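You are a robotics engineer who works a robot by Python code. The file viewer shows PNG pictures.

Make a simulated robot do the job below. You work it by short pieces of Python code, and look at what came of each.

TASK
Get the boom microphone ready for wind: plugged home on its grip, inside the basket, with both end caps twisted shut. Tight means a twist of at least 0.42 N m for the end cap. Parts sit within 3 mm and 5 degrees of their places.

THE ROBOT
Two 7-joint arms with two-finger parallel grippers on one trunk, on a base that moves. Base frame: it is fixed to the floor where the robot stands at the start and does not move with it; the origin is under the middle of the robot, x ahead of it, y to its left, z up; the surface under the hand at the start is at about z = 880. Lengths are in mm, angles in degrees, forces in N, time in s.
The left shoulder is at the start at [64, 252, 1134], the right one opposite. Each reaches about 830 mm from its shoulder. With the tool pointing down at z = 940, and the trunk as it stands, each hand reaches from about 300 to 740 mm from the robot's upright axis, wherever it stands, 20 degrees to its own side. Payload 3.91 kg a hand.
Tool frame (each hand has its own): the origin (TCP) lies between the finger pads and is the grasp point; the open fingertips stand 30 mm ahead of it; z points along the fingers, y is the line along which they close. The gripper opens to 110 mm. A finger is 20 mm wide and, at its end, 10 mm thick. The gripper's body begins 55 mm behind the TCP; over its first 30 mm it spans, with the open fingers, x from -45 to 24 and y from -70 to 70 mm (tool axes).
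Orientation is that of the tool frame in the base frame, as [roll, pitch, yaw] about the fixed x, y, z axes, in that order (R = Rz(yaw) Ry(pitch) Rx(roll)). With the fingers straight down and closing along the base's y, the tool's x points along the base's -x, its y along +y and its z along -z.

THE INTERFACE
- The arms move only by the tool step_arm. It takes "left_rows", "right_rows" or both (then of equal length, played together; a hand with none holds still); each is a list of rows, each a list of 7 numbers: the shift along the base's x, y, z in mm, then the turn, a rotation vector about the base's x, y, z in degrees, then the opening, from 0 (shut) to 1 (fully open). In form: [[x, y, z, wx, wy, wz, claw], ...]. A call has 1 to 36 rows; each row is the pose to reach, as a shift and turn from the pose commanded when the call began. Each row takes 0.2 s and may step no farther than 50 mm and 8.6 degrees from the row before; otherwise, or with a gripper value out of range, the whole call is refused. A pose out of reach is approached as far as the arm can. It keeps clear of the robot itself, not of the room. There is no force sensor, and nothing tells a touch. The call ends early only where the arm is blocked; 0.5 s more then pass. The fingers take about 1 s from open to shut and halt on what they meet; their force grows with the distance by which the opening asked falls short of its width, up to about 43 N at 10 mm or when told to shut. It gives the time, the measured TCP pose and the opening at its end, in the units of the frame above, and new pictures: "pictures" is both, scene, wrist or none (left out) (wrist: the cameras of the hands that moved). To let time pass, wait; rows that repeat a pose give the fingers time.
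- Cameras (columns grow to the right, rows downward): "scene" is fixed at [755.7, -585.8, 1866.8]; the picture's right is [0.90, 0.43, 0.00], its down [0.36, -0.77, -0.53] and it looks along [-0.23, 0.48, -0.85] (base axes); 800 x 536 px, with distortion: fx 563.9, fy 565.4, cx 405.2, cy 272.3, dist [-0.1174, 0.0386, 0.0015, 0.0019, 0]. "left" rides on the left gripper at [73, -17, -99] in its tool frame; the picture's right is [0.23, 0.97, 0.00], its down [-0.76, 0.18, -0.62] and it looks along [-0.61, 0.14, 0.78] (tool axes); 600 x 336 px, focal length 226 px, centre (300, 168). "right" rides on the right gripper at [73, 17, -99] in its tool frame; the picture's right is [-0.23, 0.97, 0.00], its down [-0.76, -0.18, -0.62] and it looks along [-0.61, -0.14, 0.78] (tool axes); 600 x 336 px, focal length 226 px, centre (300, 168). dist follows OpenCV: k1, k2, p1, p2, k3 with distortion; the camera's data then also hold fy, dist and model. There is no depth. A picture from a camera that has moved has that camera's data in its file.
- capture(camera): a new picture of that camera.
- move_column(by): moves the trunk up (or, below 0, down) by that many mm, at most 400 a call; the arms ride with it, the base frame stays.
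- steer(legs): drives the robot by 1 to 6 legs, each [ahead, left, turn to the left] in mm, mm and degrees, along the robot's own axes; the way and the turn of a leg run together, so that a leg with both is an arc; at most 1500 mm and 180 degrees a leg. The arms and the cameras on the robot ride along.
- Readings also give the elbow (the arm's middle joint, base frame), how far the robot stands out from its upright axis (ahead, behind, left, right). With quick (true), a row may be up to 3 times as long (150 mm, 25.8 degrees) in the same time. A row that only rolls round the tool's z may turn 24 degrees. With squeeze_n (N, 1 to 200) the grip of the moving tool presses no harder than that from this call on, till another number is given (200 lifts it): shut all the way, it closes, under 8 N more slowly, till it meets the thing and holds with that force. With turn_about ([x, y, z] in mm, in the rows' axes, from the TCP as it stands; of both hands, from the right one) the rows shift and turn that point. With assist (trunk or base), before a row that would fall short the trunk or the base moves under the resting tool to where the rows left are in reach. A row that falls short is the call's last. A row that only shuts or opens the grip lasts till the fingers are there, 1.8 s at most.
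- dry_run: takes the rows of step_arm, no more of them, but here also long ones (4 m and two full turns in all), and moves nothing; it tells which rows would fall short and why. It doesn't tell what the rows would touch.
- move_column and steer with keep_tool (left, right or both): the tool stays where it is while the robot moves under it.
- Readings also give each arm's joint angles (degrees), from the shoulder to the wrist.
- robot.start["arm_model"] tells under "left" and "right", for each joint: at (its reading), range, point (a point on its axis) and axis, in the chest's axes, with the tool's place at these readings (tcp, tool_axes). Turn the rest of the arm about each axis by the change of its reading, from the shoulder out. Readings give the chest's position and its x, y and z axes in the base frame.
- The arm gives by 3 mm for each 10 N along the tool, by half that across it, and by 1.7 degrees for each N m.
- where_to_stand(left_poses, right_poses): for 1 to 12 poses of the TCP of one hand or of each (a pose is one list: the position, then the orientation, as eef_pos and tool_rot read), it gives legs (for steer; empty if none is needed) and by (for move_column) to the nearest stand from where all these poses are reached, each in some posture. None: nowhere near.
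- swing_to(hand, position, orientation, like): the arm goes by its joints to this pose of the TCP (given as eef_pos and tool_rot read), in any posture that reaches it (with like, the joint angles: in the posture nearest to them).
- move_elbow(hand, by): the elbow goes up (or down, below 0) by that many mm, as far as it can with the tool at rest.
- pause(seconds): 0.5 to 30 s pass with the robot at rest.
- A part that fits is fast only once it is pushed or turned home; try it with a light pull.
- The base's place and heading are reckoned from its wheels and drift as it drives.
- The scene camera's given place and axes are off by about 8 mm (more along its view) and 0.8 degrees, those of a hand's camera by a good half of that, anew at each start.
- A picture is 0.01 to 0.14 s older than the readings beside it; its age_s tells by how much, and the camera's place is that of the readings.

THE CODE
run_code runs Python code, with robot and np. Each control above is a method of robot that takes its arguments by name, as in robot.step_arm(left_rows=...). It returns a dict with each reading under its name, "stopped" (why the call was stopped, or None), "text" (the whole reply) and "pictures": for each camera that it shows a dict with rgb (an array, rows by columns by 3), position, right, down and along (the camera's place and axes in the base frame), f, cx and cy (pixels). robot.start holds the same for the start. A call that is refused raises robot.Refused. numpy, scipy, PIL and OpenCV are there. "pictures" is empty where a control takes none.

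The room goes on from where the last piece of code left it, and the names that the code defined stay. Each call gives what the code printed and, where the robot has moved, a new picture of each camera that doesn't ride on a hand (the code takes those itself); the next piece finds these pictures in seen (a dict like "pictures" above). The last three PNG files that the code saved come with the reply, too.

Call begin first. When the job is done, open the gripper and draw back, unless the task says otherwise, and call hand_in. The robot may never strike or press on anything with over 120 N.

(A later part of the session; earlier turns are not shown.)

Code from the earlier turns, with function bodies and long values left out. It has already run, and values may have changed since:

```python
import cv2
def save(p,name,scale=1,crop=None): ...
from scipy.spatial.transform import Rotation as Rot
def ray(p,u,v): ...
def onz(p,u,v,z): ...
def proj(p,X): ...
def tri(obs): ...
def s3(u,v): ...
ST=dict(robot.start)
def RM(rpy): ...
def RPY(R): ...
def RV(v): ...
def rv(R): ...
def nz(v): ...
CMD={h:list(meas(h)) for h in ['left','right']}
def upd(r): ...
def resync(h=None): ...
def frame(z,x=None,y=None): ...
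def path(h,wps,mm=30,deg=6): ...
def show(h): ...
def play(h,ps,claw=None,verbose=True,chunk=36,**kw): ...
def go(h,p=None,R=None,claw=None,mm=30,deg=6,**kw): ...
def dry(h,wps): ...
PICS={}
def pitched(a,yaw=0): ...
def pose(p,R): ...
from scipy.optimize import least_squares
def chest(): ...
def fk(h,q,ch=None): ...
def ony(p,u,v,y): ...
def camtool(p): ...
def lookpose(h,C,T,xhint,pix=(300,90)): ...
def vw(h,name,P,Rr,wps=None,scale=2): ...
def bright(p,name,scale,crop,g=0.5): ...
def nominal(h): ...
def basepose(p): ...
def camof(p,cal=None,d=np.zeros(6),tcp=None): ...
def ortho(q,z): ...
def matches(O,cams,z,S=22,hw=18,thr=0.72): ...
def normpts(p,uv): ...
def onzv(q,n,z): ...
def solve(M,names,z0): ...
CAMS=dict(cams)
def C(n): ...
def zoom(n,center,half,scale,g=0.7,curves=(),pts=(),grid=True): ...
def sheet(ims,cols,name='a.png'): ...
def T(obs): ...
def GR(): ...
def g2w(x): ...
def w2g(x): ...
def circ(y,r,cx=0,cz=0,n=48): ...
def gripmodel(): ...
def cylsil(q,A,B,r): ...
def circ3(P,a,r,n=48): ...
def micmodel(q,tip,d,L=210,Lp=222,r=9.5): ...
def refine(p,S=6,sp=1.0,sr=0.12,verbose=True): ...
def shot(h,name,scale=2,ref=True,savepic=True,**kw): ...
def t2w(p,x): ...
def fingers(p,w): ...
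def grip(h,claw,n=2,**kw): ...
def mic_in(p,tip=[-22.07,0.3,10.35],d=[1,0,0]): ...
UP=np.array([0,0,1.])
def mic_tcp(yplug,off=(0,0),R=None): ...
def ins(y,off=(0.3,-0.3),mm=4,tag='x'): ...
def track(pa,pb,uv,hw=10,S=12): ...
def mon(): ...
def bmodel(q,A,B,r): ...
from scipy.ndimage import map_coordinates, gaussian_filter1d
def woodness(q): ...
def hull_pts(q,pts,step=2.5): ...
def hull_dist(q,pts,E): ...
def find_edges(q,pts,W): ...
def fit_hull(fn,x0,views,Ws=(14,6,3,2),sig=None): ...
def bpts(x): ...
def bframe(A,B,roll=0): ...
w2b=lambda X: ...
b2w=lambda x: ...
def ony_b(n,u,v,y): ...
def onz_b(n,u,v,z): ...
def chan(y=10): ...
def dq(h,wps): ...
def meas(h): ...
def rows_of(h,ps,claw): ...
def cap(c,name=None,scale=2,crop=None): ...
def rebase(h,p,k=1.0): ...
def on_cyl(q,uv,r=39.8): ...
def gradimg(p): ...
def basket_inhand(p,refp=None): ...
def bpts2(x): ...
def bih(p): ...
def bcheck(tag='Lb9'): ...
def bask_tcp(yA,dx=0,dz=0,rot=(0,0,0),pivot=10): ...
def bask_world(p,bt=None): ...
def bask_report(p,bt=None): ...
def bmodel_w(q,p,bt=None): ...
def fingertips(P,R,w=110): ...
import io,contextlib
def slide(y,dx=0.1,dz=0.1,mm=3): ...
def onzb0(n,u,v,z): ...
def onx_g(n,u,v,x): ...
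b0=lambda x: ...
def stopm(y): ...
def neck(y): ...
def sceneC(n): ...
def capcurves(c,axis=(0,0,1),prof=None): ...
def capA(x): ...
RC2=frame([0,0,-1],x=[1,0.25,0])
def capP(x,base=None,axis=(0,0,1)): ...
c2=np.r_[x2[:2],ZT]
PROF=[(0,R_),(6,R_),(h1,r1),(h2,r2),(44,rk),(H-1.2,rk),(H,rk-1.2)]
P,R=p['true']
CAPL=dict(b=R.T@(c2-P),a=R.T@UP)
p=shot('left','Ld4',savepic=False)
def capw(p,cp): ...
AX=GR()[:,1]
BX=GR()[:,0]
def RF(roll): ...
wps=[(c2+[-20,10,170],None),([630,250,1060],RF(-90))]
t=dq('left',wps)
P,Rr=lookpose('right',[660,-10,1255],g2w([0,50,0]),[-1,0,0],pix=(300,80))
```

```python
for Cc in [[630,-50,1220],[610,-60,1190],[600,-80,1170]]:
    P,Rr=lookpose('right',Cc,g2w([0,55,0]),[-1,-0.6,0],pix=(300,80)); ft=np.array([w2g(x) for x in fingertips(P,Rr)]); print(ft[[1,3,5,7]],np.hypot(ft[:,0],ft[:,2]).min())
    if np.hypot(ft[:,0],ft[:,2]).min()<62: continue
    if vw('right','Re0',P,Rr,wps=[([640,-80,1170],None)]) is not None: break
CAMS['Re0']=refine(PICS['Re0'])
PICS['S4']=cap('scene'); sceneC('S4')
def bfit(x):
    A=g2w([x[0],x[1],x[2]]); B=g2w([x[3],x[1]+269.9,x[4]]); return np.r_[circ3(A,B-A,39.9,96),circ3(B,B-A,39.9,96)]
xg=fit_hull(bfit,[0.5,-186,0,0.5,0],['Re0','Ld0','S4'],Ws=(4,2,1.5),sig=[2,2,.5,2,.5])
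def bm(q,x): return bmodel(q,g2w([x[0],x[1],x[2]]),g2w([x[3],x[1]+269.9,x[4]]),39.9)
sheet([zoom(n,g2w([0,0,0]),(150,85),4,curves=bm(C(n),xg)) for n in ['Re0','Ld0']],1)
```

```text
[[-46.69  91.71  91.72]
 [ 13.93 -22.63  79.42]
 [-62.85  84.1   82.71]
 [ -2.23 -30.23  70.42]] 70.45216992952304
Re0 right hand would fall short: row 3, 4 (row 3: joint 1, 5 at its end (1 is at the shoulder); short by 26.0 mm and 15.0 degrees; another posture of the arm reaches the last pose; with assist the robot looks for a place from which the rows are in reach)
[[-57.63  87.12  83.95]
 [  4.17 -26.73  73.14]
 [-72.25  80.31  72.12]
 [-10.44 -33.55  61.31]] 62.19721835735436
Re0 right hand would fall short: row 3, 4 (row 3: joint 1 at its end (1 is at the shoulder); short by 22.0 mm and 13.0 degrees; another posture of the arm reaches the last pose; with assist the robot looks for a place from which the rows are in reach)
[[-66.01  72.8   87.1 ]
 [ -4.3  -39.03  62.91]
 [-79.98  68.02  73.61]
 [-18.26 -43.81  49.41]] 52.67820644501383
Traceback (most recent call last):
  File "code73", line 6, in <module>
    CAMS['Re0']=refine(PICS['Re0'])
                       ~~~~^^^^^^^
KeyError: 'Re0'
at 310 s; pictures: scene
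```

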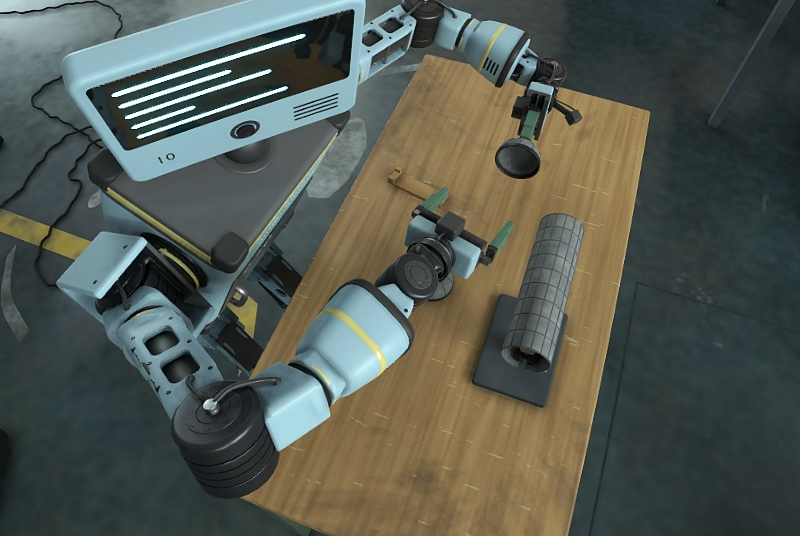

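```python
show('right')
Rprev=PICS['Rc2']['cmd'][1]
for Cc in [[630,-50,1220],[610,-60,1195]]:
    P,Rr=lookpose('right',Cc,g2w([0,55,0]),[-1,-0.6,0],pix=(300,80))
    if vw('right','Re0',P,Rr,wps=[([640,-80,1140],Rprev),([670,-60,1160],pitched(45,15))]) is not None: break
```

```text
right pos [ 615.7  -58.8 1150. ] rpy [ 176.3   75.2 -102. ] w 110.0 err [-4.3  1.2  0. ] [-0.1   0.09 -0.02] J [ 141.6   26.2 -108.9  114.  -137.8   -0.9 -112.9] elb [ 516.6 -533.1 1268.5]
right pos [ 726.6    0.2 1164.8] rpy [ 173.7   26.6 -150. ] w 110.0 err [-2.26  0.91  1.09] [0.1  0.23 0.08] J [ 134.3   -9.1  -78.8   59.3  -91.1   81.3 -141.1] elb [ 543.2 -330.2 1244.2]
 cam in cmd [ 73.74  17.38 -99.48]  tcp err now [-2.26  0.71  1.29]
at 315 s; pictures: scene, Re0.png
```

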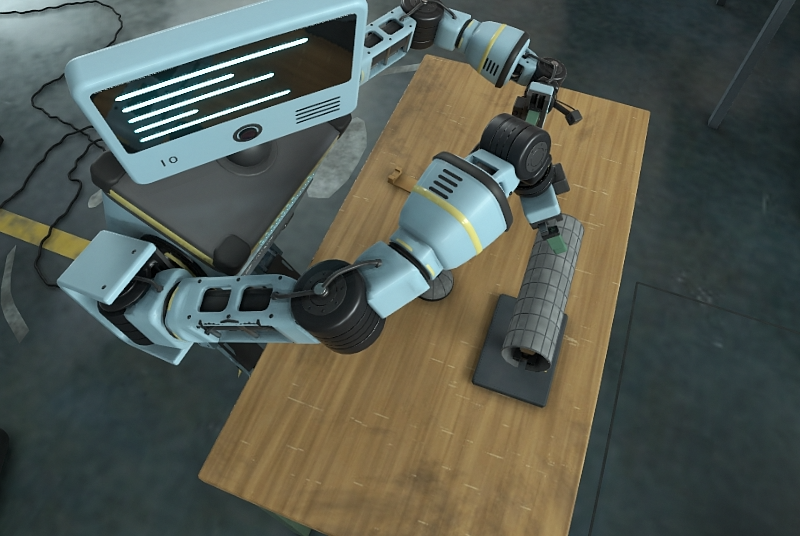

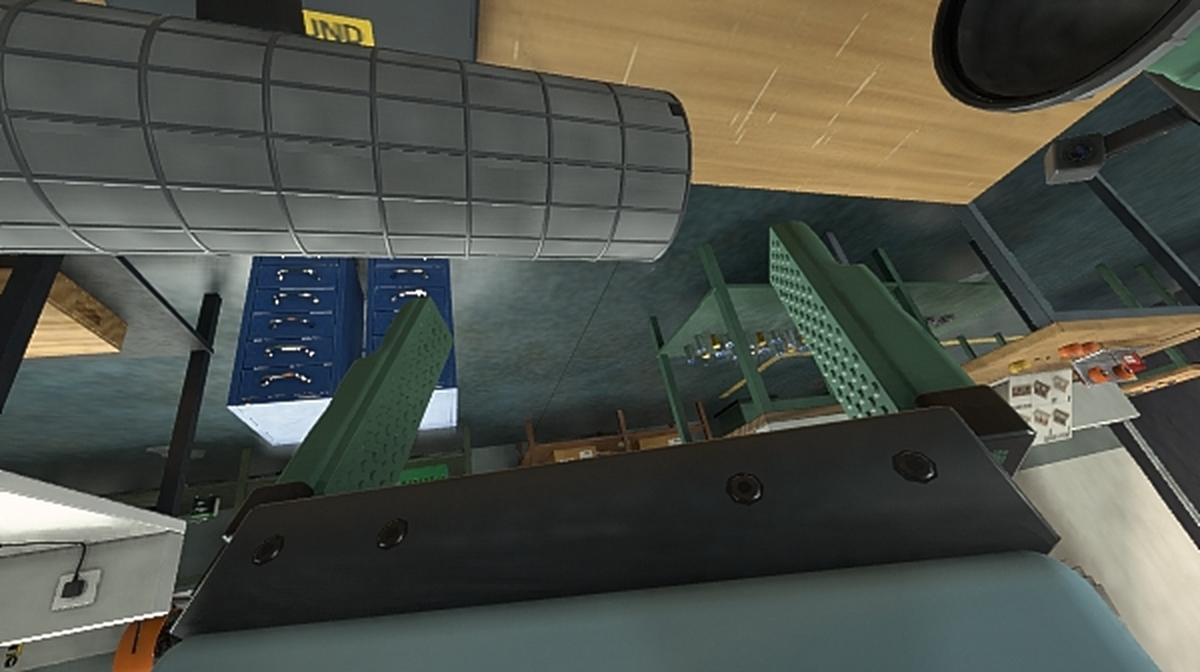

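```python
CAMS['Re0']=refine(PICS['Re0'])
PICS['S4']=cap('scene'); sceneC('S4')
def bfit(x):
    A=g2w([x[0],x[1],x[2]]); B=g2w([x[3],x[1]+269.9,x[4]]); return np.r_[circ3(A,B-A,39.9,96),circ3(B,B-A,39.9,96)]
xg=fit_hull(bfit,[0.5,-186,0,0.5,0],['Re0','Ld0','S4'],Ws=(4,2,1.5),sig=[2,2,.5,2,.5])
def bm(q,x): return bmodel(q,g2w([x[0],x[1],x[2]]),g2w([x[3],x[1]+269.9,x[4]]),39.9)
sheet([zoom(n,g2w([0,0,0]),(150,85),4,curves=bm(C(n),xg)) for n in ['Re0','Ld0']],1)
rebase('left',PICS['Ld5'],0.7)
def cap_tcp(cp,base,axis,roll):
    # tool pose that puts the cap's rim centre at base, its knob along axis
    R=frame(-np.array(axis),x=UP)@RV([0,0,roll]); A=Rot.align_vectors([[0,0,-1]],[cp['a']])[0].as_matrix(); R=R@A
    return np.array(base)-R@cp['b'],R
FE=g2w([xg[3],xg[1]+269.9,xg[4]])
def F(d,roll): return cap_tcp(CAPL,FE+AX*d,AX,roll)
for r0 in [-200,-220,-240]:
    wps=[F(50,-90),F(50,-160),F(50,r0),F(-8,r0)]
    print(r0,dq('left',wps)[:120])
```

```text
refine n 78 d [-0.63  0.41  0.01  0.07  0.04  0.14] sd [0.54 0.39 0.66]
fit [   0.59 -185.75    0.03    0.31   -0.31] {'Re0': (74, -0.01, 0.02), 'Ld0': (138, -0.02, 0.12), 'S4': (76, -0.0, 0.25)}
-200 every row is in reach
-220 every row is in reach
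-240 every row is in reach
at 315 s; pictures: scene, a.png
```

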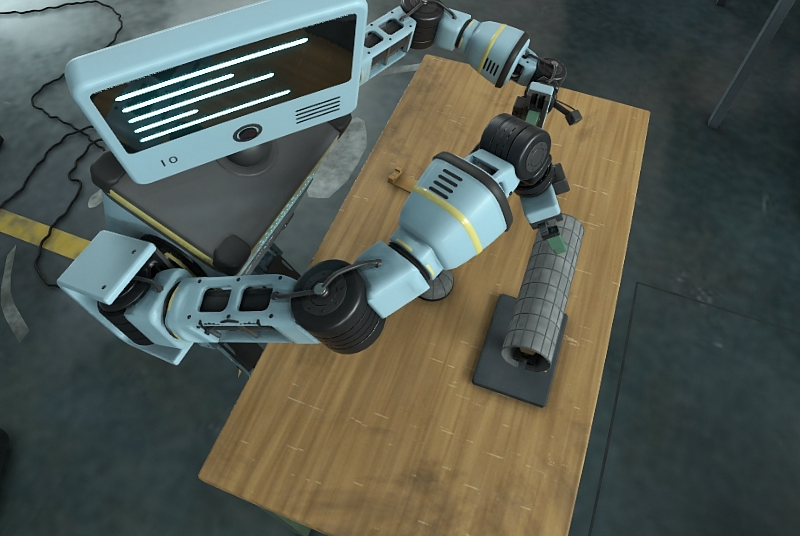

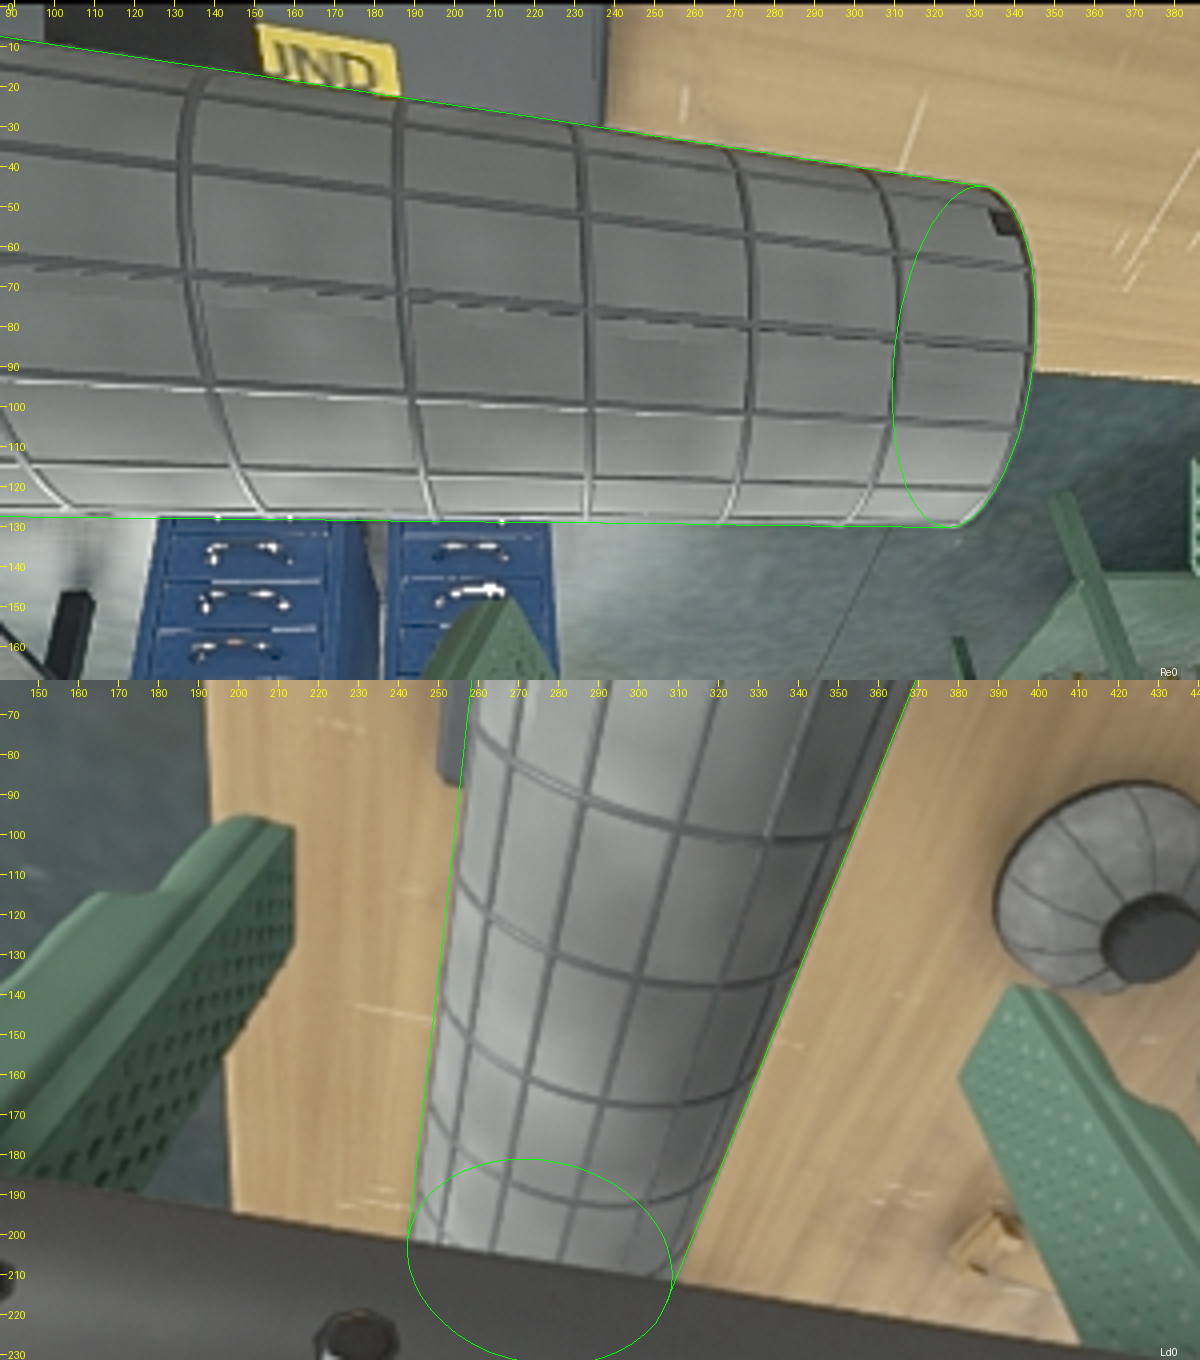

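```python
R0F=-240
wps=[F(60,-90),F(50,-160),F(40,R0F),F(12,R0F)]
play('left',path('left',wps,12,6))
pl=shot('left','Le1',savepic=False); pr=shot('right','Re1',savepic=False)
b,a=capw(pl,CAPL); print('cap rim',w2g(b),a@GR())
sheet([zoom('Re1',g2w([0,90,0]),(90,70),5,g=0.6,curves=bm(C('Re1'),xg)+[(c,(255,0,255)) for c in capcurves(b,a)]),zoom('Le1',[305,85],(90,80),5,g=0.6,curves=bm(C('Le1'),xg)+[(c,(255,0,255)) for c in capcurves(b,a)])],2)
```

```text
left pos [ 752.3  150.5 1055.7] rpy [ -89.6   30.3 -174.6] w 31.6 err [ 0.97 -1.39  0.01] [-0.   -0.3   0.45] J [ 125.3   57.  -121.    69.5   18.8   76.5  128.9] elb [ 441.4  359.1 1155.3]
 refine n 32 d [ 1.36 -0.12  0.18  0.   -0.06  0.03] sd [0.39 0.42 0.4 ]
  Le1 true-cmd [ 1.11 -0.66  0.11] [ 0.03 -0.36  0.4 ] read-cmd [ 0.97 -1.59  0.01]
 refine n 57 d [-0.54  0.52  0.01  0.05  0.04  0.11] sd [0.58 0.39 0.68]
  Re1 true-cmd [-1.95  0.81  0.65] [ 0.09 -0.06 -0.1 ] read-cmd [-2.16  0.91  1.19]
cap rim [ 1.89 95.41 -0.19] [-0.01  1.   -0.  ]
at 325 s; pictures: scene, a.png
```

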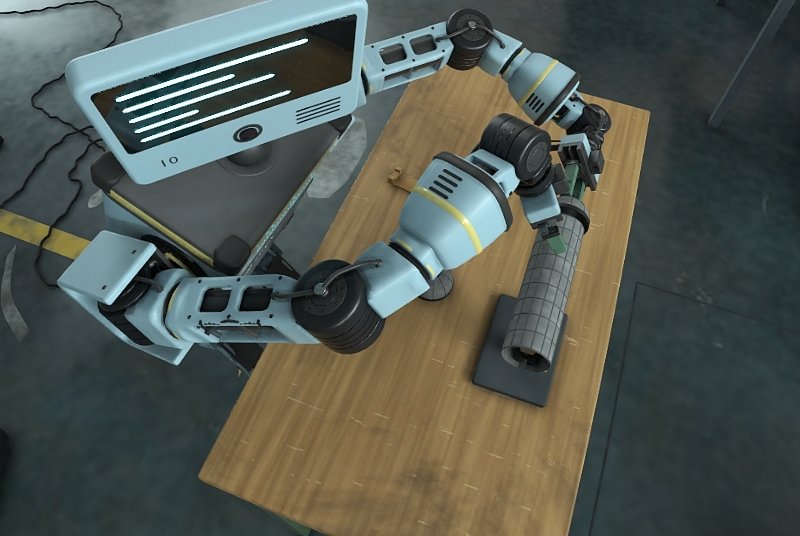

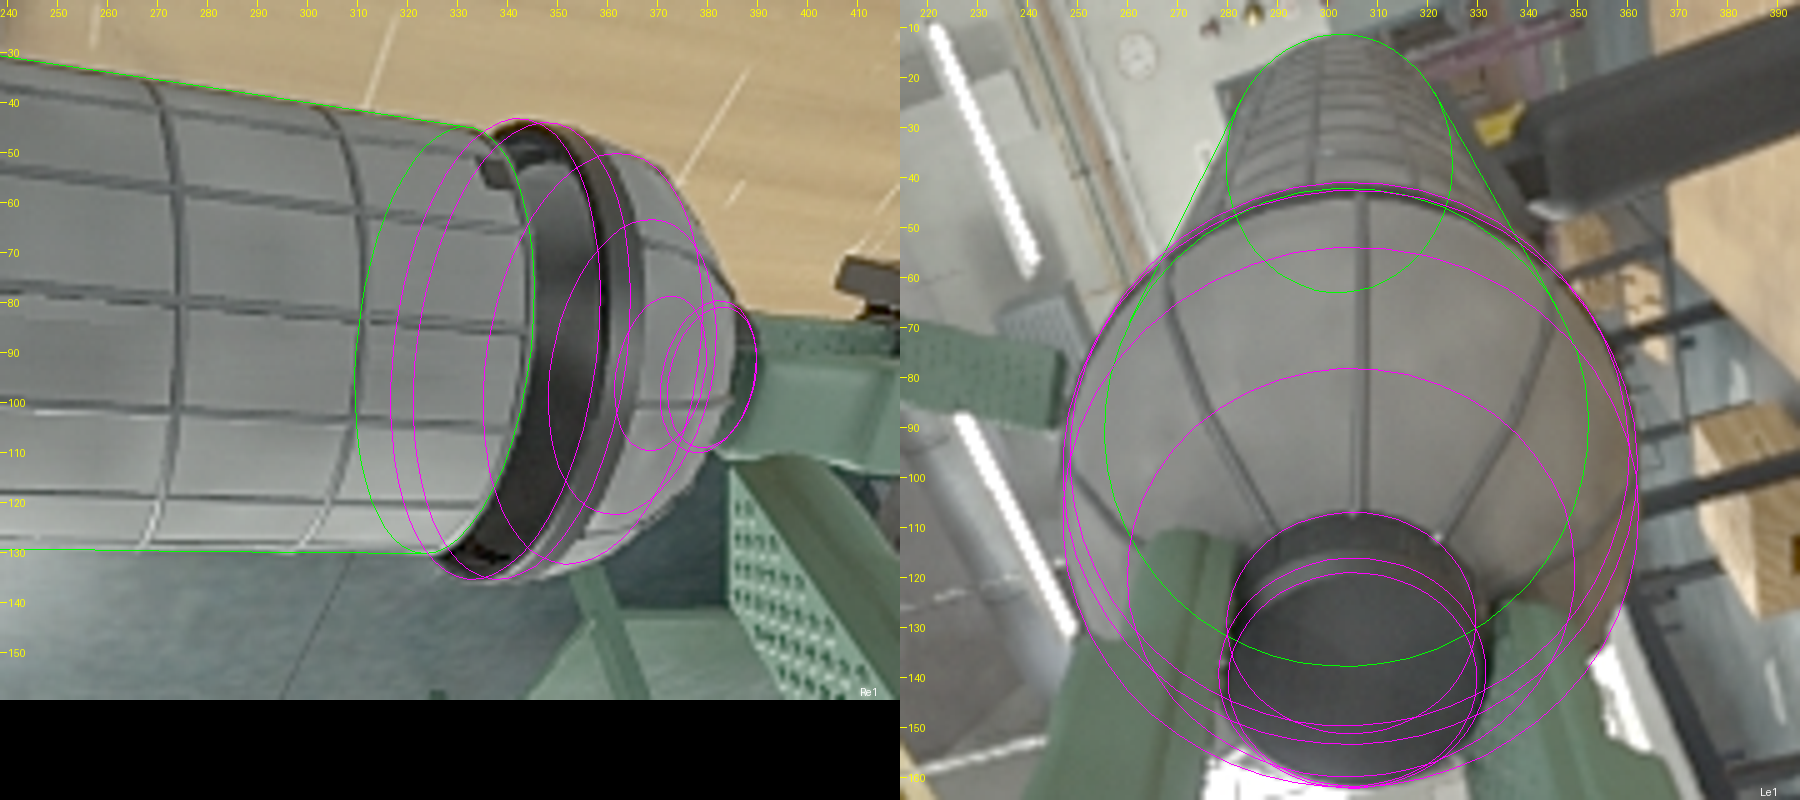

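```python
rebase('left',pl,0.9)
def quiet(f,*a,**k):
    with contextlib.redirect_stdout(io.StringIO()): return f(*a,**k)
def capstate(h,cp,E,axis,tag):
    p=quiet(shot,h,tag,savepic=False); b,a=capw(p,cp); P,R=p['true']; Pc,Rc=CMD[h]
    e=Rc.T@rv(R@Rc.T); er=Rc.T@rv(p['tcp'][1]@Rc.T); v=(b-E)
    print(f" depth {v@axis:6.2f} lat {v@BX:5.2f} {v[2]:5.2f} | axial lag {(P-Pc)@axis:5.2f} | rot err(tool) {e} read roll err {er[2]:.2f} | j7 {ST[h+'_joint angles'][6]} w {ST[h+'_gripper_width']}")
    return p,v@axis,(P-Pc)@axis,e[2]
for d in [4,1,-2,-4,-6,-8,-10,-12]:
    go('left',*F(d,R0F),mm=2,verbose=False); print(d,end=' ')
    pl,dep,lag,e=capstate('left',CAPL,FE,AX,'Le2')
    if lag>2.2: break
pr=shot('right','Re2',savepic=False); b,a=capw(pl,CAPL)
sheet([zoom('Re2',g2w([0,90,0]),(70,60),6,g=0.6,curves=[(c,(255,0,255)) for c in capcurves(b,a,PROF[:1])]),zoom('Le2',[305,85],(90,80),4,g=0.6,curves=[(c,(255,0,255)) for c in capcurves(b,a)])],2)
```

```text
4  depth   3.84 lat  0.40  0.05 | axial lag -0.16 | rot err(tool) [ 0.21  0.05 -0.14] read roll err -0.30 | j7 129.1 w 31.6
1  depth   1.26 lat  0.31 -0.34 | axial lag  0.26 | rot err(tool) [ 0.23  0.01 -0.16] read roll err -0.30 | j7 129.1 w 31.6
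-2  depth  -2.16 lat -0.74 -0.63 | axial lag -0.16 | rot err(tool) [ 0.23  0.01 -0.17] read roll err -0.30 | j7 128.9 w 31.6
-4  depth  -3.93 lat -0.16 -0.50 | axial lag  0.07 | rot err(tool) [ 0.18  0.08 -0.16] read roll err -0.30 | j7 128.9 w 31.5
-6  depth  -5.59 lat  0.65 -0.50 | axial lag  0.41 | rot err(tool) [ 0.23  0.05 -0.2 ] read roll err -0.30 | j7 128.9 w 31.6
-8  depth  -6.82 lat  0.22 -0.46 | axial lag  1.18 | rot err(tool) [-0.14  0.07 -0.18] read roll err -0.30 | j7 129.1 w 31.2
-10  depth  -6.89 lat  0.42 -0.43 | axial lag  3.11 | rot err(tool) [-0.15  0.1  -0.19] read roll err -0.30 | j7 129.2 w 31.2
 refine n 53 d [-0.28  0.24  0.49  0.07  0.    0.11] sd [0.59 0.41 0.7 ]
  Re2 true-cmd [-1.83  1.57  0.41] [ 0.08 -0.02 -0.1 ] read-cmd [-1.76  1.51 -0.21]
at 334 s; pictures: scene, a.png
```

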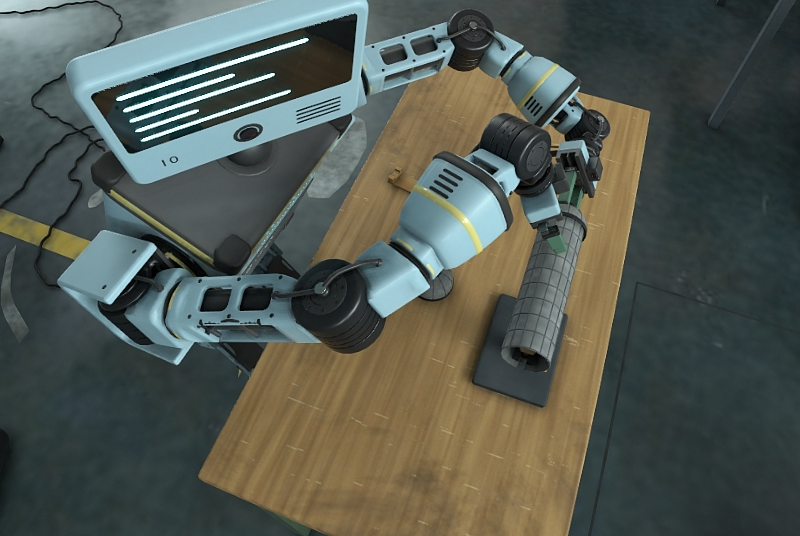

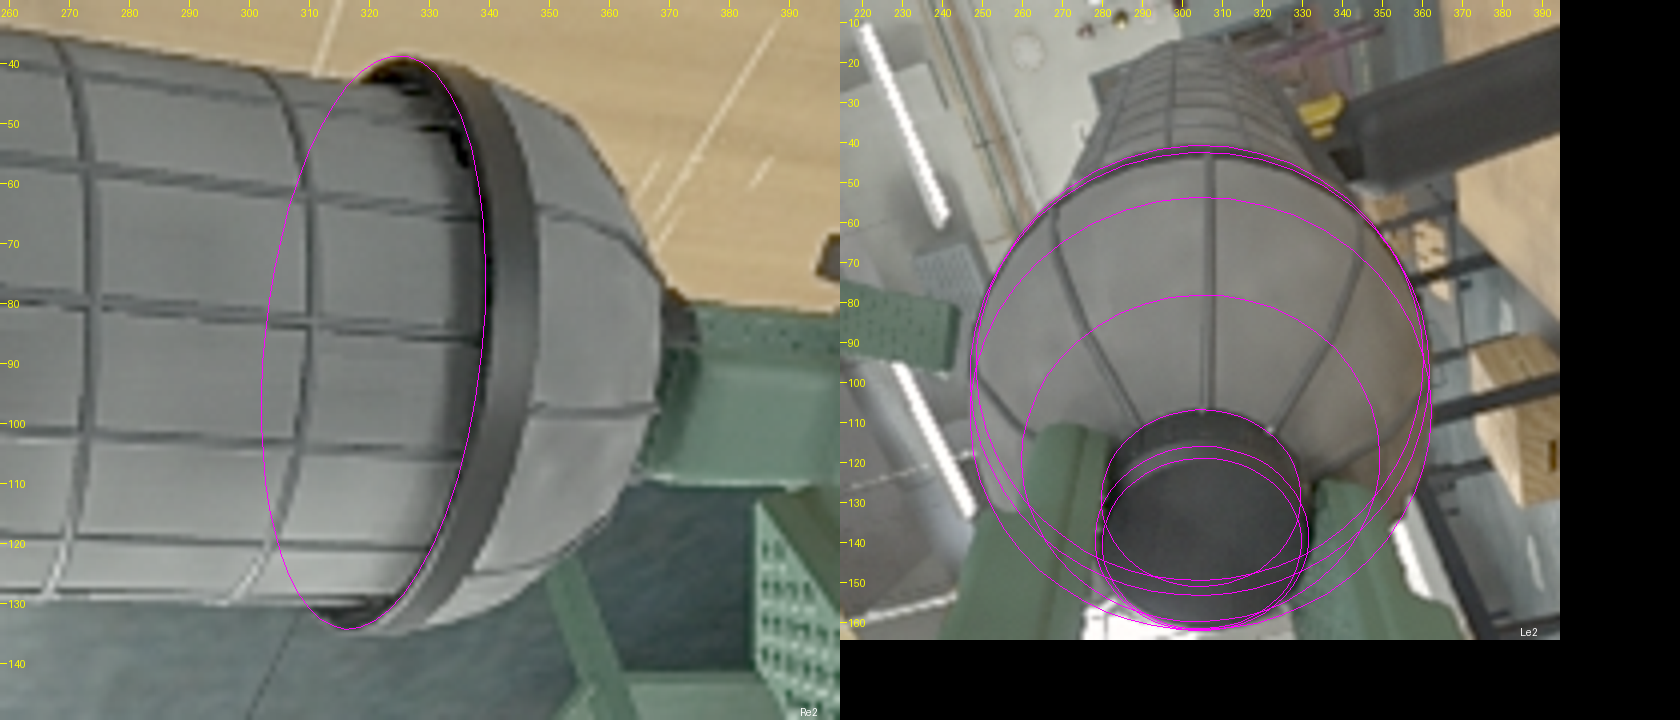

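```python
def rib_angle(p,cp):
    q=camof(p,tcp=(np.zeros(3),np.eye(3))); g=np.log(p['rgb'].astype(float).mean(2)+5)
    th=np.arange(-65,65,0.25); acc=0
    for h,r in [(26,38.3),(29,35.6),(32,32.8),(35,30),(38,25.5)]:
        X=cp['b']+cp['a']*h+np.c_[r*np.cos(np.radians(th)),r*np.sin(np.radians(th)),0*th]
        uv=proj(q,X); v=map_coordinates(g,[uv[:,1],uv[:,0]],order=1)
        acc=acc+gaussian_filter1d(abs(gaussian_filter1d(v,2,order=1)),5)
    acc=acc-acc.mean(); z=(acc*np.exp(1j*np.radians(th*10))*np.hanning(len(th))).sum()
    return np.degrees(np.angle(z))/10
print([round(rib_angle(PICS[n],CAPL),2) for n in ['Ld3','Ld4','Ld5','Le1','Le2']])
RIB0=rib_angle(PICS['Le2'],CAPL)
roll=R0F; LOG=[]
def twist(h,fn,cp,E,axis,d,rolls,rib0,stop=0.6,deg=3):
    global roll
    for r in rolls:
        ok=go(h,*fn(d,r),deg=deg,verbose=False); roll=r; print(r,end=' ')
        p,dep,lag,e=capstate(h,cp,E,axis,'T'+h); s=(rib_angle(p,cp)-rib0+18)%36-18; print('      slip',round(s,2))
        LOG.append((h,r,d,dep,lag,e,s))
        if not ok or e<-stop or abs(s)>2 or lag<-2: break
    return p
pl=twist('left',F,CAPL,FE,AX,-9.5,[-235,-228,-220,-210,-200,-190,-180],RIB0,stop=0.8)
```

```text
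[np.float64(-11.23), np.float64(-11.28), np.float64(-11.5), np.float64(-11.01), np.float64(-11.04)]
-235  depth  -6.46 lat -0.92 -0.11 | axial lag  3.04 | rot err(tool) [-0.02  0.2  -0.1 ] read roll err -0.20 | j7 124.6 w 31.2
      slip -0.01
-228  depth  -6.44 lat -0.95  0.39 | axial lag  3.06 | rot err(tool) [-0.14 -0.16 -0.4 ] read roll err -0.50 | j7 118.4 w 31.9
      slip 0.07
-220  depth  -7.26 lat -0.70  0.47 | axial lag  2.24 | rot err(tool) [-0.06  0.03 -0.41] read roll err -0.40 | j7 111.3 w 31.6
      slip -0.01
-210  depth  -6.60 lat -1.38 -0.23 | axial lag  2.90 | rot err(tool) [-0.08  0.01 -0.59] read roll err -0.60 | j7 101.6 w 31.8
      slip -0.16
-200  depth  -7.07 lat -1.33  0.75 | axial lag  2.43 | rot err(tool) [-0.1  -0.08 -0.71] read roll err -0.70 | j7 92.7 w 31.9
      slip -0.29
-190  depth  -6.77 lat -1.26 -0.01 | axial lag  2.73 | rot err(tool) [-0.04  0.   -0.77] read roll err -0.80 | j7 83.7 w 31.9
      slip -0.31
-180  depth  -7.53 lat -1.53 -0.02 | axial lag  1.97 | rot err(tool) [-0.02  0.11 -0.89] read roll err -0.90 | j7 75.0 w 32.0
      slip -2.91
at 344 s; pictures: scene
```

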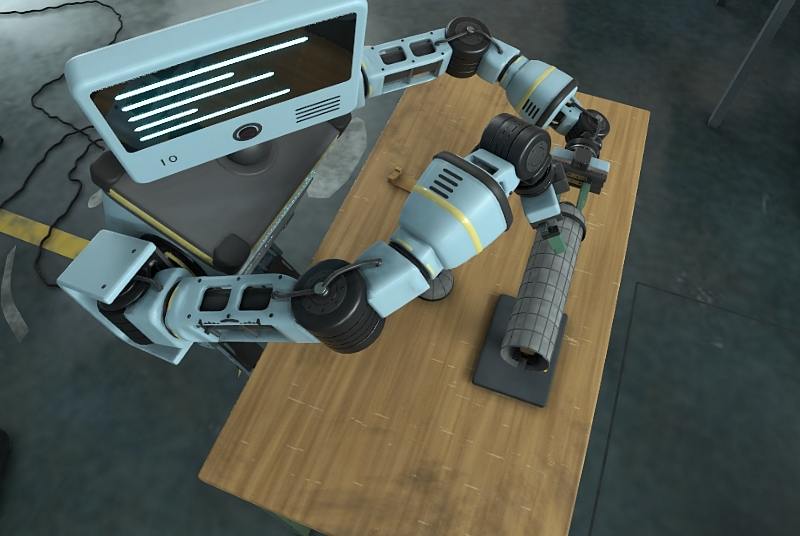

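```python
pr=shot('right','Re3',savepic=False); b,a=capw(pl,CAPL)
sheet([zoom('Re2',g2w([0,70,0]),(90,60),5,g=0.6),zoom('Re3',g2w([0,70,0]),(90,60),5,g=0.6),zoom('Le2',[305,90],(90,75),4,g=0.6,curves=[(c,(255,0,255)) for c in capcurves(*capw(PICS['Le2'],CAPL))]),zoom('Tleft',[305,90],(90,75),4,g=0.6,curves=[(c,(255,0,255)) for c in capcurves(b,a)])],2)
for uv in [(310,83),(274,80),(233,76),(188,72),(170,12),(340,20)]: print(uv,track(PICS['Re2'],pr,uv,8,6))
```

```text
refine n 29 d [-0.19  0.34  0.43  0.04  0.    0.13] sd [0.61 0.41 0.72]
  Re3 true-cmd [-1.69  1.48  0.41] [ 0.06 -0.02 -0.08] read-cmd [-1.66  1.31 -0.11]
(310, 83) [ 0.94 -3.    0.98]
(274, 80) [ 0.8  -3.04  0.9 ]
(233, 76) [ 0.26 -3.32  0.76]
(188, 72) [-0.06 -3.64  0.76]
(170, 12) [ 0.1  -0.15  0.88]
(340, 20) [ 0.13 -0.06  0.95]
at 345 s; pictures: scene, a.png
```

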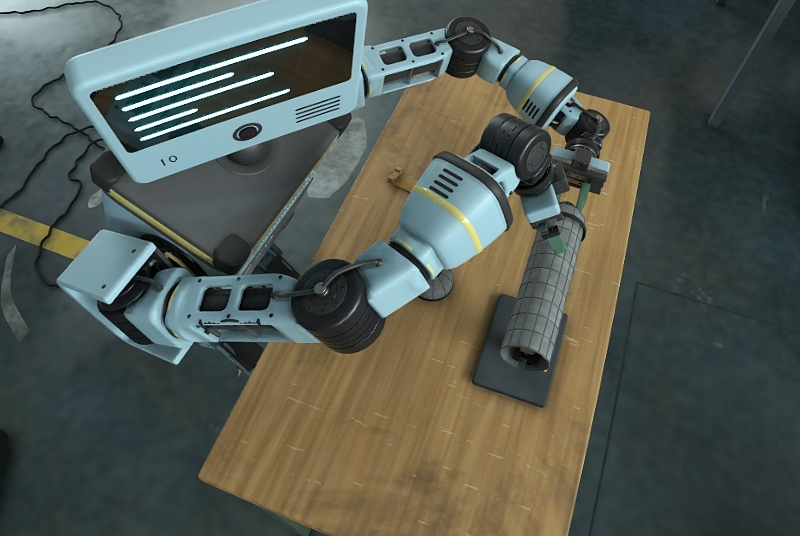

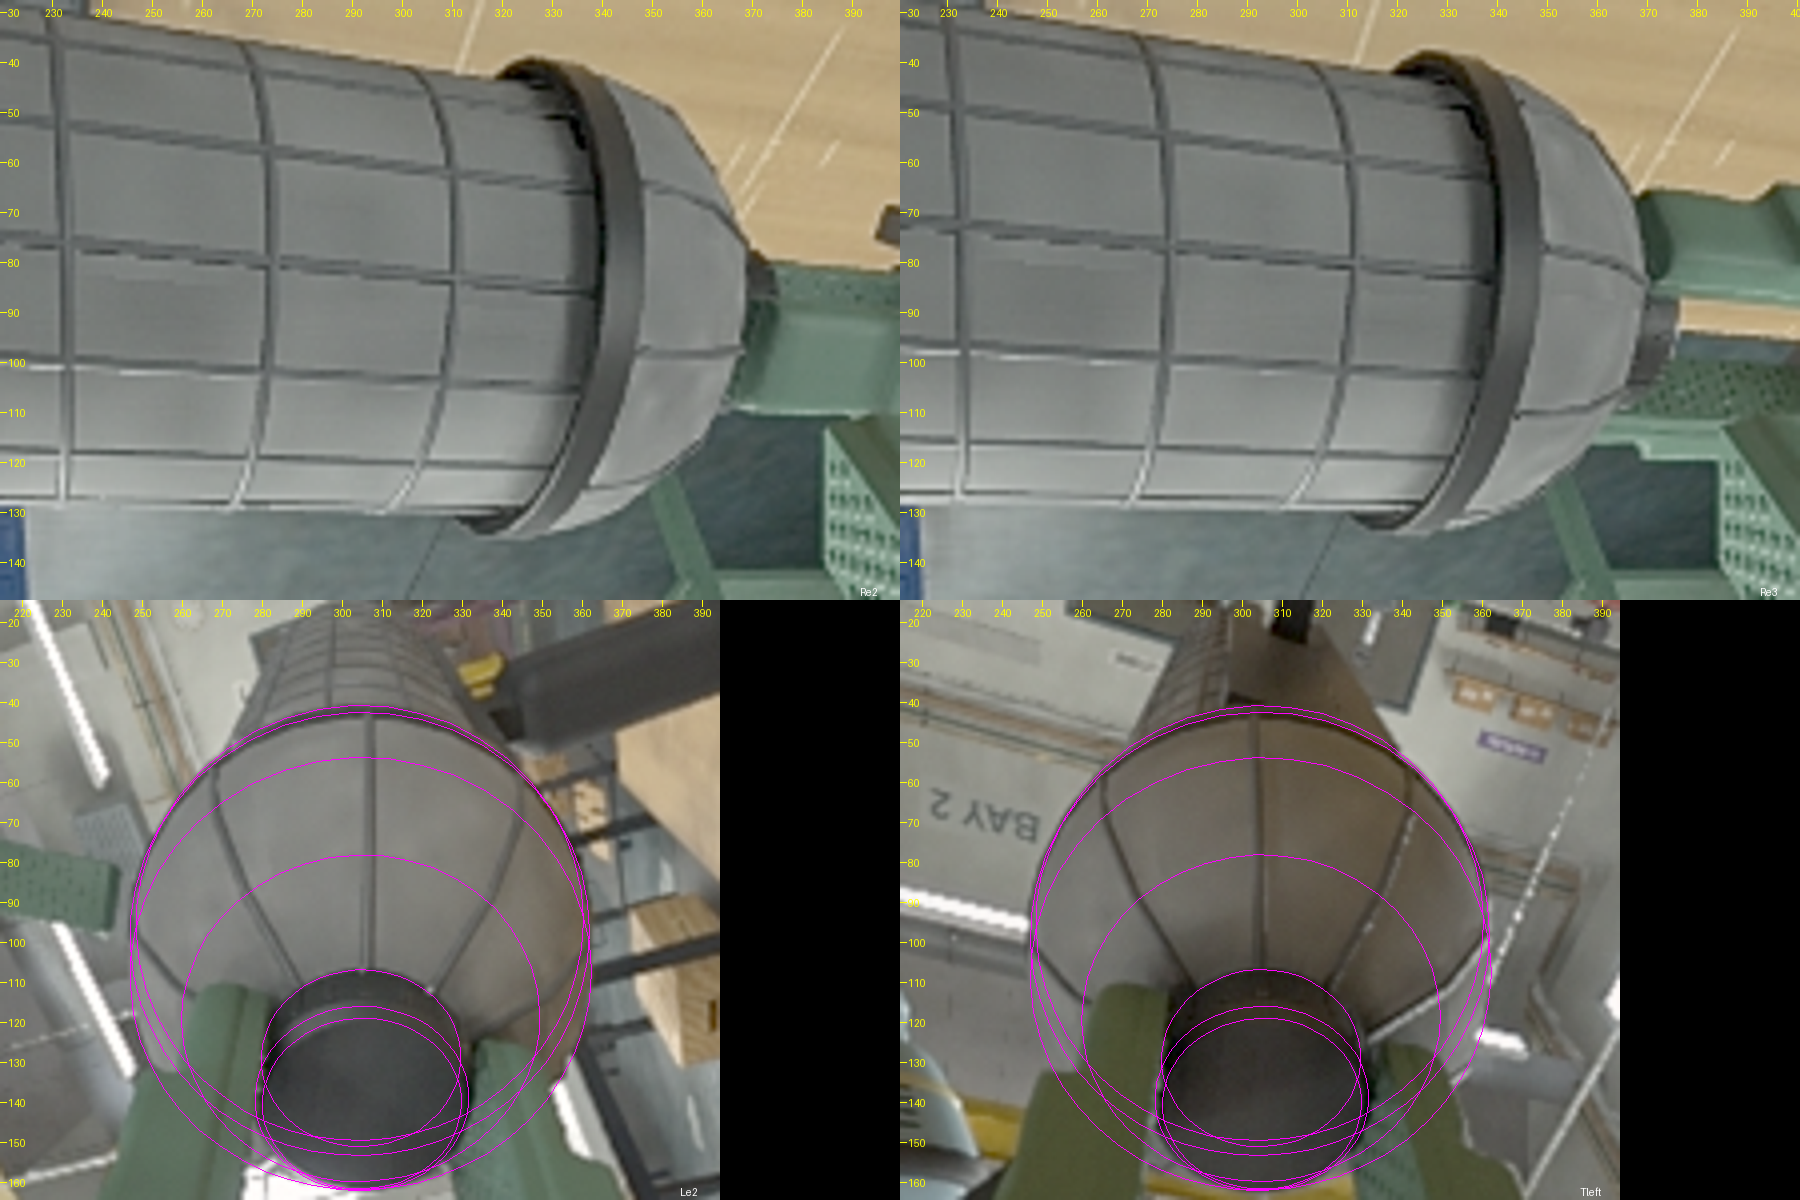

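```python
pl=twist('left',F,CAPL,FE,AX,-7.6,[-180],RIB0,stop=2)
pl=twist('left',F,CAPL,FE,AX,-7.6,[-176],RIB0,stop=2,deg=1)
pa=cap('right')
grip('left',0.45,3,verbose=False)
print('open',end=' '); pl,dep,lag,e=capstate('left',CAPL,FE,AX,'Le4'); print(rib_angle(pl,CAPL)-RIB0)
pb=cap('right')
for uv in [(310,80),(274,77),(233,73),(352,77),(170,12)]: print(uv,track(pa,pb,uv,8,6),track(PICS['Re3'],pa,uv,8,6))
```

```text
-180  depth  -7.52 lat -1.45 -0.08 | axial lag  0.08 | rot err(tool) [-0.07  0.1  -0.85] read roll err -0.90 | j7 74.9 w 32.0
      slip -2.93
-176  depth  -7.04 lat -1.41 -0.71 | axial lag  0.56 | rot err(tool) [-0.03  0.34 -0.58] read roll err -0.61 | j7 70.1 w 32.0
      slip -3.3
open  depth  -6.69 lat -0.55 -1.42 | axial lag  0.91 | rot err(tool) [-0.07  0.38 -0.54] read roll err -0.61 | j7 70.0 w 49.2
-4.144376048431829
(310, 80) [-0.45  2.55  0.67] [ 0.3  -0.02  0.89]
(274, 77) [-0.08  2.98  0.9 ] [ 0.36 -0.    0.88]
(233, 73) [-0.04  3.05  0.96] [0.79 0.07 0.91]
(352, 77) [-0.72  2.57  0.95] [ 0.14 -3.86  0.95]
(170, 12) [-0.01  0.11  0.9 ] [0.17 0.01 0.98]
at 349 s; pictures: scene
```

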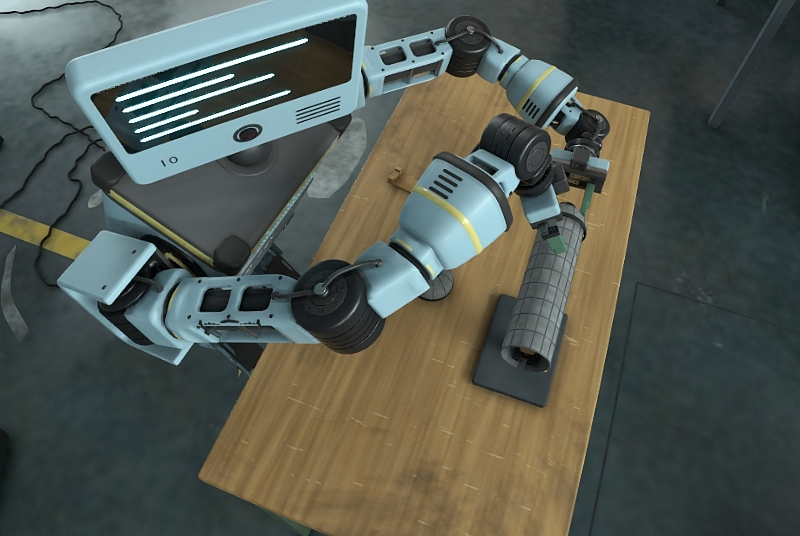

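```python
rebase('left',pl,0.6)
go('left',*F(-7.2,-176),verbose=False)
pl,dep,lag,e=capstate('left',CAPL,FE,AX,'Le5')
zoom('Le5',[305,95],(90,80),5,g=0.6,curves=[(c,(255,0,255)) for c in capcurves(*capw(pl,CAPL))]).save('a.png')
grip('left',0.0,3,verbose=False)
pl,dep,lag,e=capstate('left',CAPL,FE,AX,'Le6'); RIB0=rib_angle(pl,CAPL); print(RIB0)
pl=twist('left',F,CAPL,FE,AX,-8.5,[-165,-150,-135,-120,-105,-90],RIB0,stop=1.3)
```

```text
depth  -6.98 lat -1.59 -0.37 | axial lag  0.22 | rot err(tool) [-0.03 -0.14 -0.33] read roll err -0.31 | j7 69.6 w 49.2
 depth  -7.15 lat -0.94 -1.11 | axial lag  0.05 | rot err(tool) [-0.11  0.13  0.12] read roll err 0.10 | j7 69.4 w 32.0
-16.89895287931783
-165  depth  -7.43 lat -1.72  0.16 | axial lag  1.06 | rot err(tool) [ 0.15 -0.17 -1.77] read roll err -1.70 | j7 61.3 w 32.0
      slip -3.4
at 353 s; pictures: scene, a.png
```

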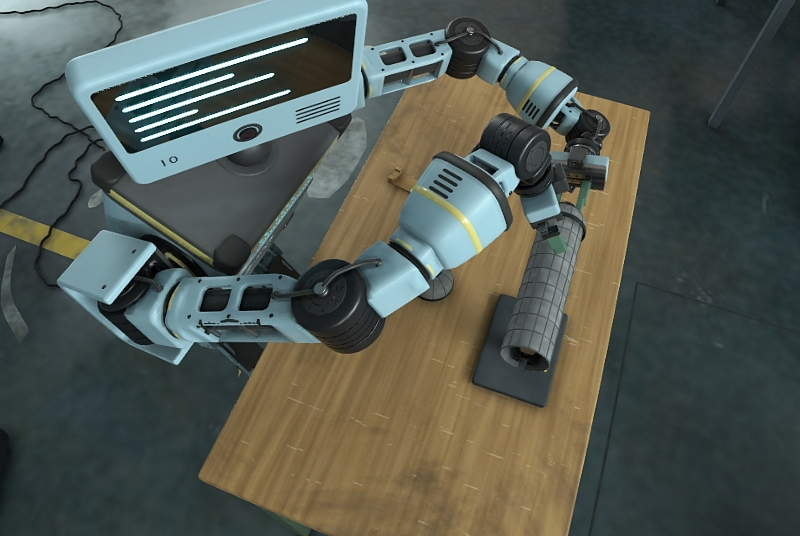

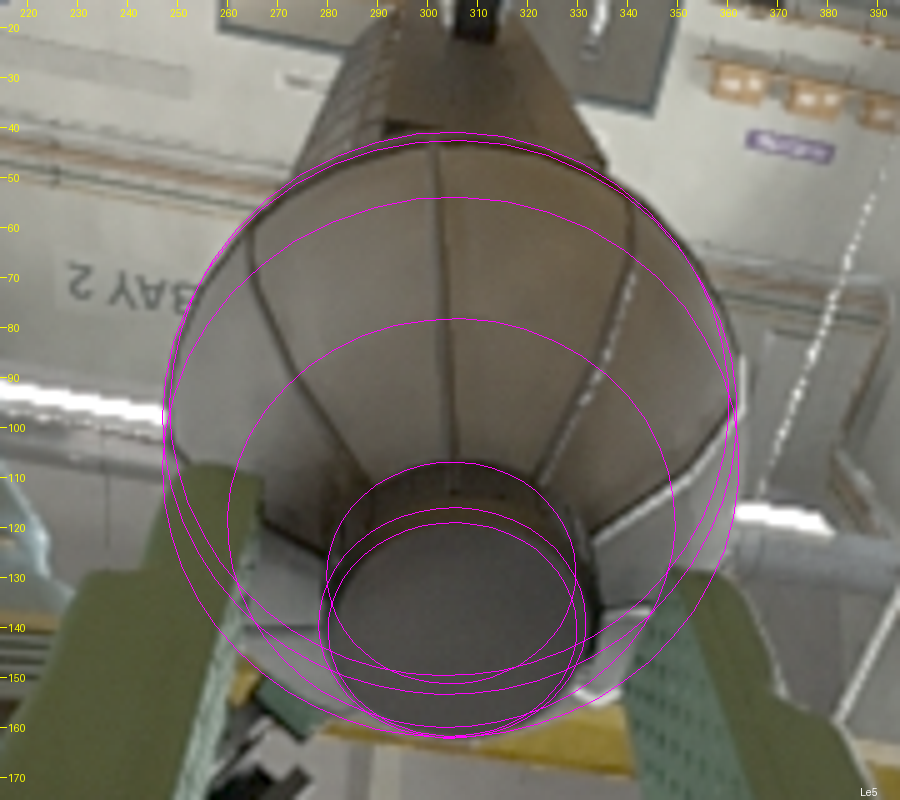

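```python
def cam_rot(pa,pb,h):
    # rotation of the hand between two pictures, from the far background (tool axes)
    ga,gb=[cv2.cvtColor(p['rgb'],cv2.COLOR_RGB2GRAY) for p in(pa,pb)]
    m=np.zeros_like(ga); m[5:175,5:-5]=255; m[:,205:400]=0; m[90:,150:470]=0; m[150:,60:520]=0
    c=cv2.goodFeaturesToTrack(ga,200,0.02,6,mask=m); c2,st,er=cv2.calcOpticalFlowPyrLK(ga,gb,c,None,winSize=(15,15),maxLevel=3)
    c=c[st[:,0]==1,0]; c2=c2[st[:,0]==1,0]; q=camof(pa,tcp=(np.zeros(3),np.eye(3))); M=np.stack([q['right'],q['down'],q['along']])
    u=normpts(q,c)@M; v=normpts(q,c2)@M; u/=np.linalg.norm(u,axis=1)[:,None]; v/=np.linalg.norm(v,axis=1)[:,None]
    s=least_squares(lambda w:((v@RV(w).T-u)*226).ravel(),np.zeros(3),loss='cauchy',f_scale=0.3)
    return s.x
def rpts(pa,pb,uvs): print('  right cam:',[np.round(track(pa,pb,uv,7,9),2).tolist() for uv in uvs])
l0=pl; r0=cap('right'); PICS['Re5']=r0; r0['bp']=PICS['Re3']['bp']
pl=twist('left',F,CAPL,FE,AX,-8.0,[-162],RIB0,stop=3,deg=1); l1=pl; r1=cap('right'); PICS['Re6']=r1; r1['bp']=r0['bp']
print('hand turned',cam_rot(l0,l1,'left'))
grip('left',0.45,3,verbose=False)
print('open',end=' '); l2,dep,lag,e=capstate('left',CAPL,FE,AX,'Le7'); r2=cap('right'); PICS['Re7']=r2; r2['bp']=r0['bp']
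print('spring-back',cam_rot(l1,l2,'left'))
for n in ['Re5','Re6','Re7']: CAMS[n]=dict(CAMS['Re3'],rgb=PICS[n]['rgb'])
U=[(310,80),(274,77),(352,68),(350,101),(170,12)]
rpts(r0,r1,U); rpts(r1,r2,U)
sheet([zoom(n,g2w([0,85,0]),(55,55),5,g=0.6) for n in ['Re3','Re5','Re6','Re7']],2)
```

```text
-162  depth  -7.44 lat -1.35  0.04 | axial lag  0.56 | rot err(tool) [-0.12  0.02 -1.24] read roll err -1.20 | j7 58.0 w 31.9
      slip -7.04
hand turned [-0.29  0.18  3.59]
open  depth  -8.13 lat -1.65  0.30 | axial lag -0.14 | rot err(tool) [-0.2  -0.1  -0.11] read roll err -0.10 | j7 56.9 w 49.6
spring-back [-0.05 -0.1   1.12]
  right cam: [[-0.15, 0.15, 0.87], [-0.28, 0.04, 0.85], [-0.21, 0.25, 0.97], [-0.13, -0.0, 0.98], [-0.11, 0.02, 0.99]]
  right cam: [[0.06, 2.44, 0.79], [0.77, 2.98, 0.83], [0.24, 2.74, 0.95], [-0.27, 2.04, 0.92], [0.39, -0.13, 0.89]]
at 355 s; pictures: scene, a.png
```

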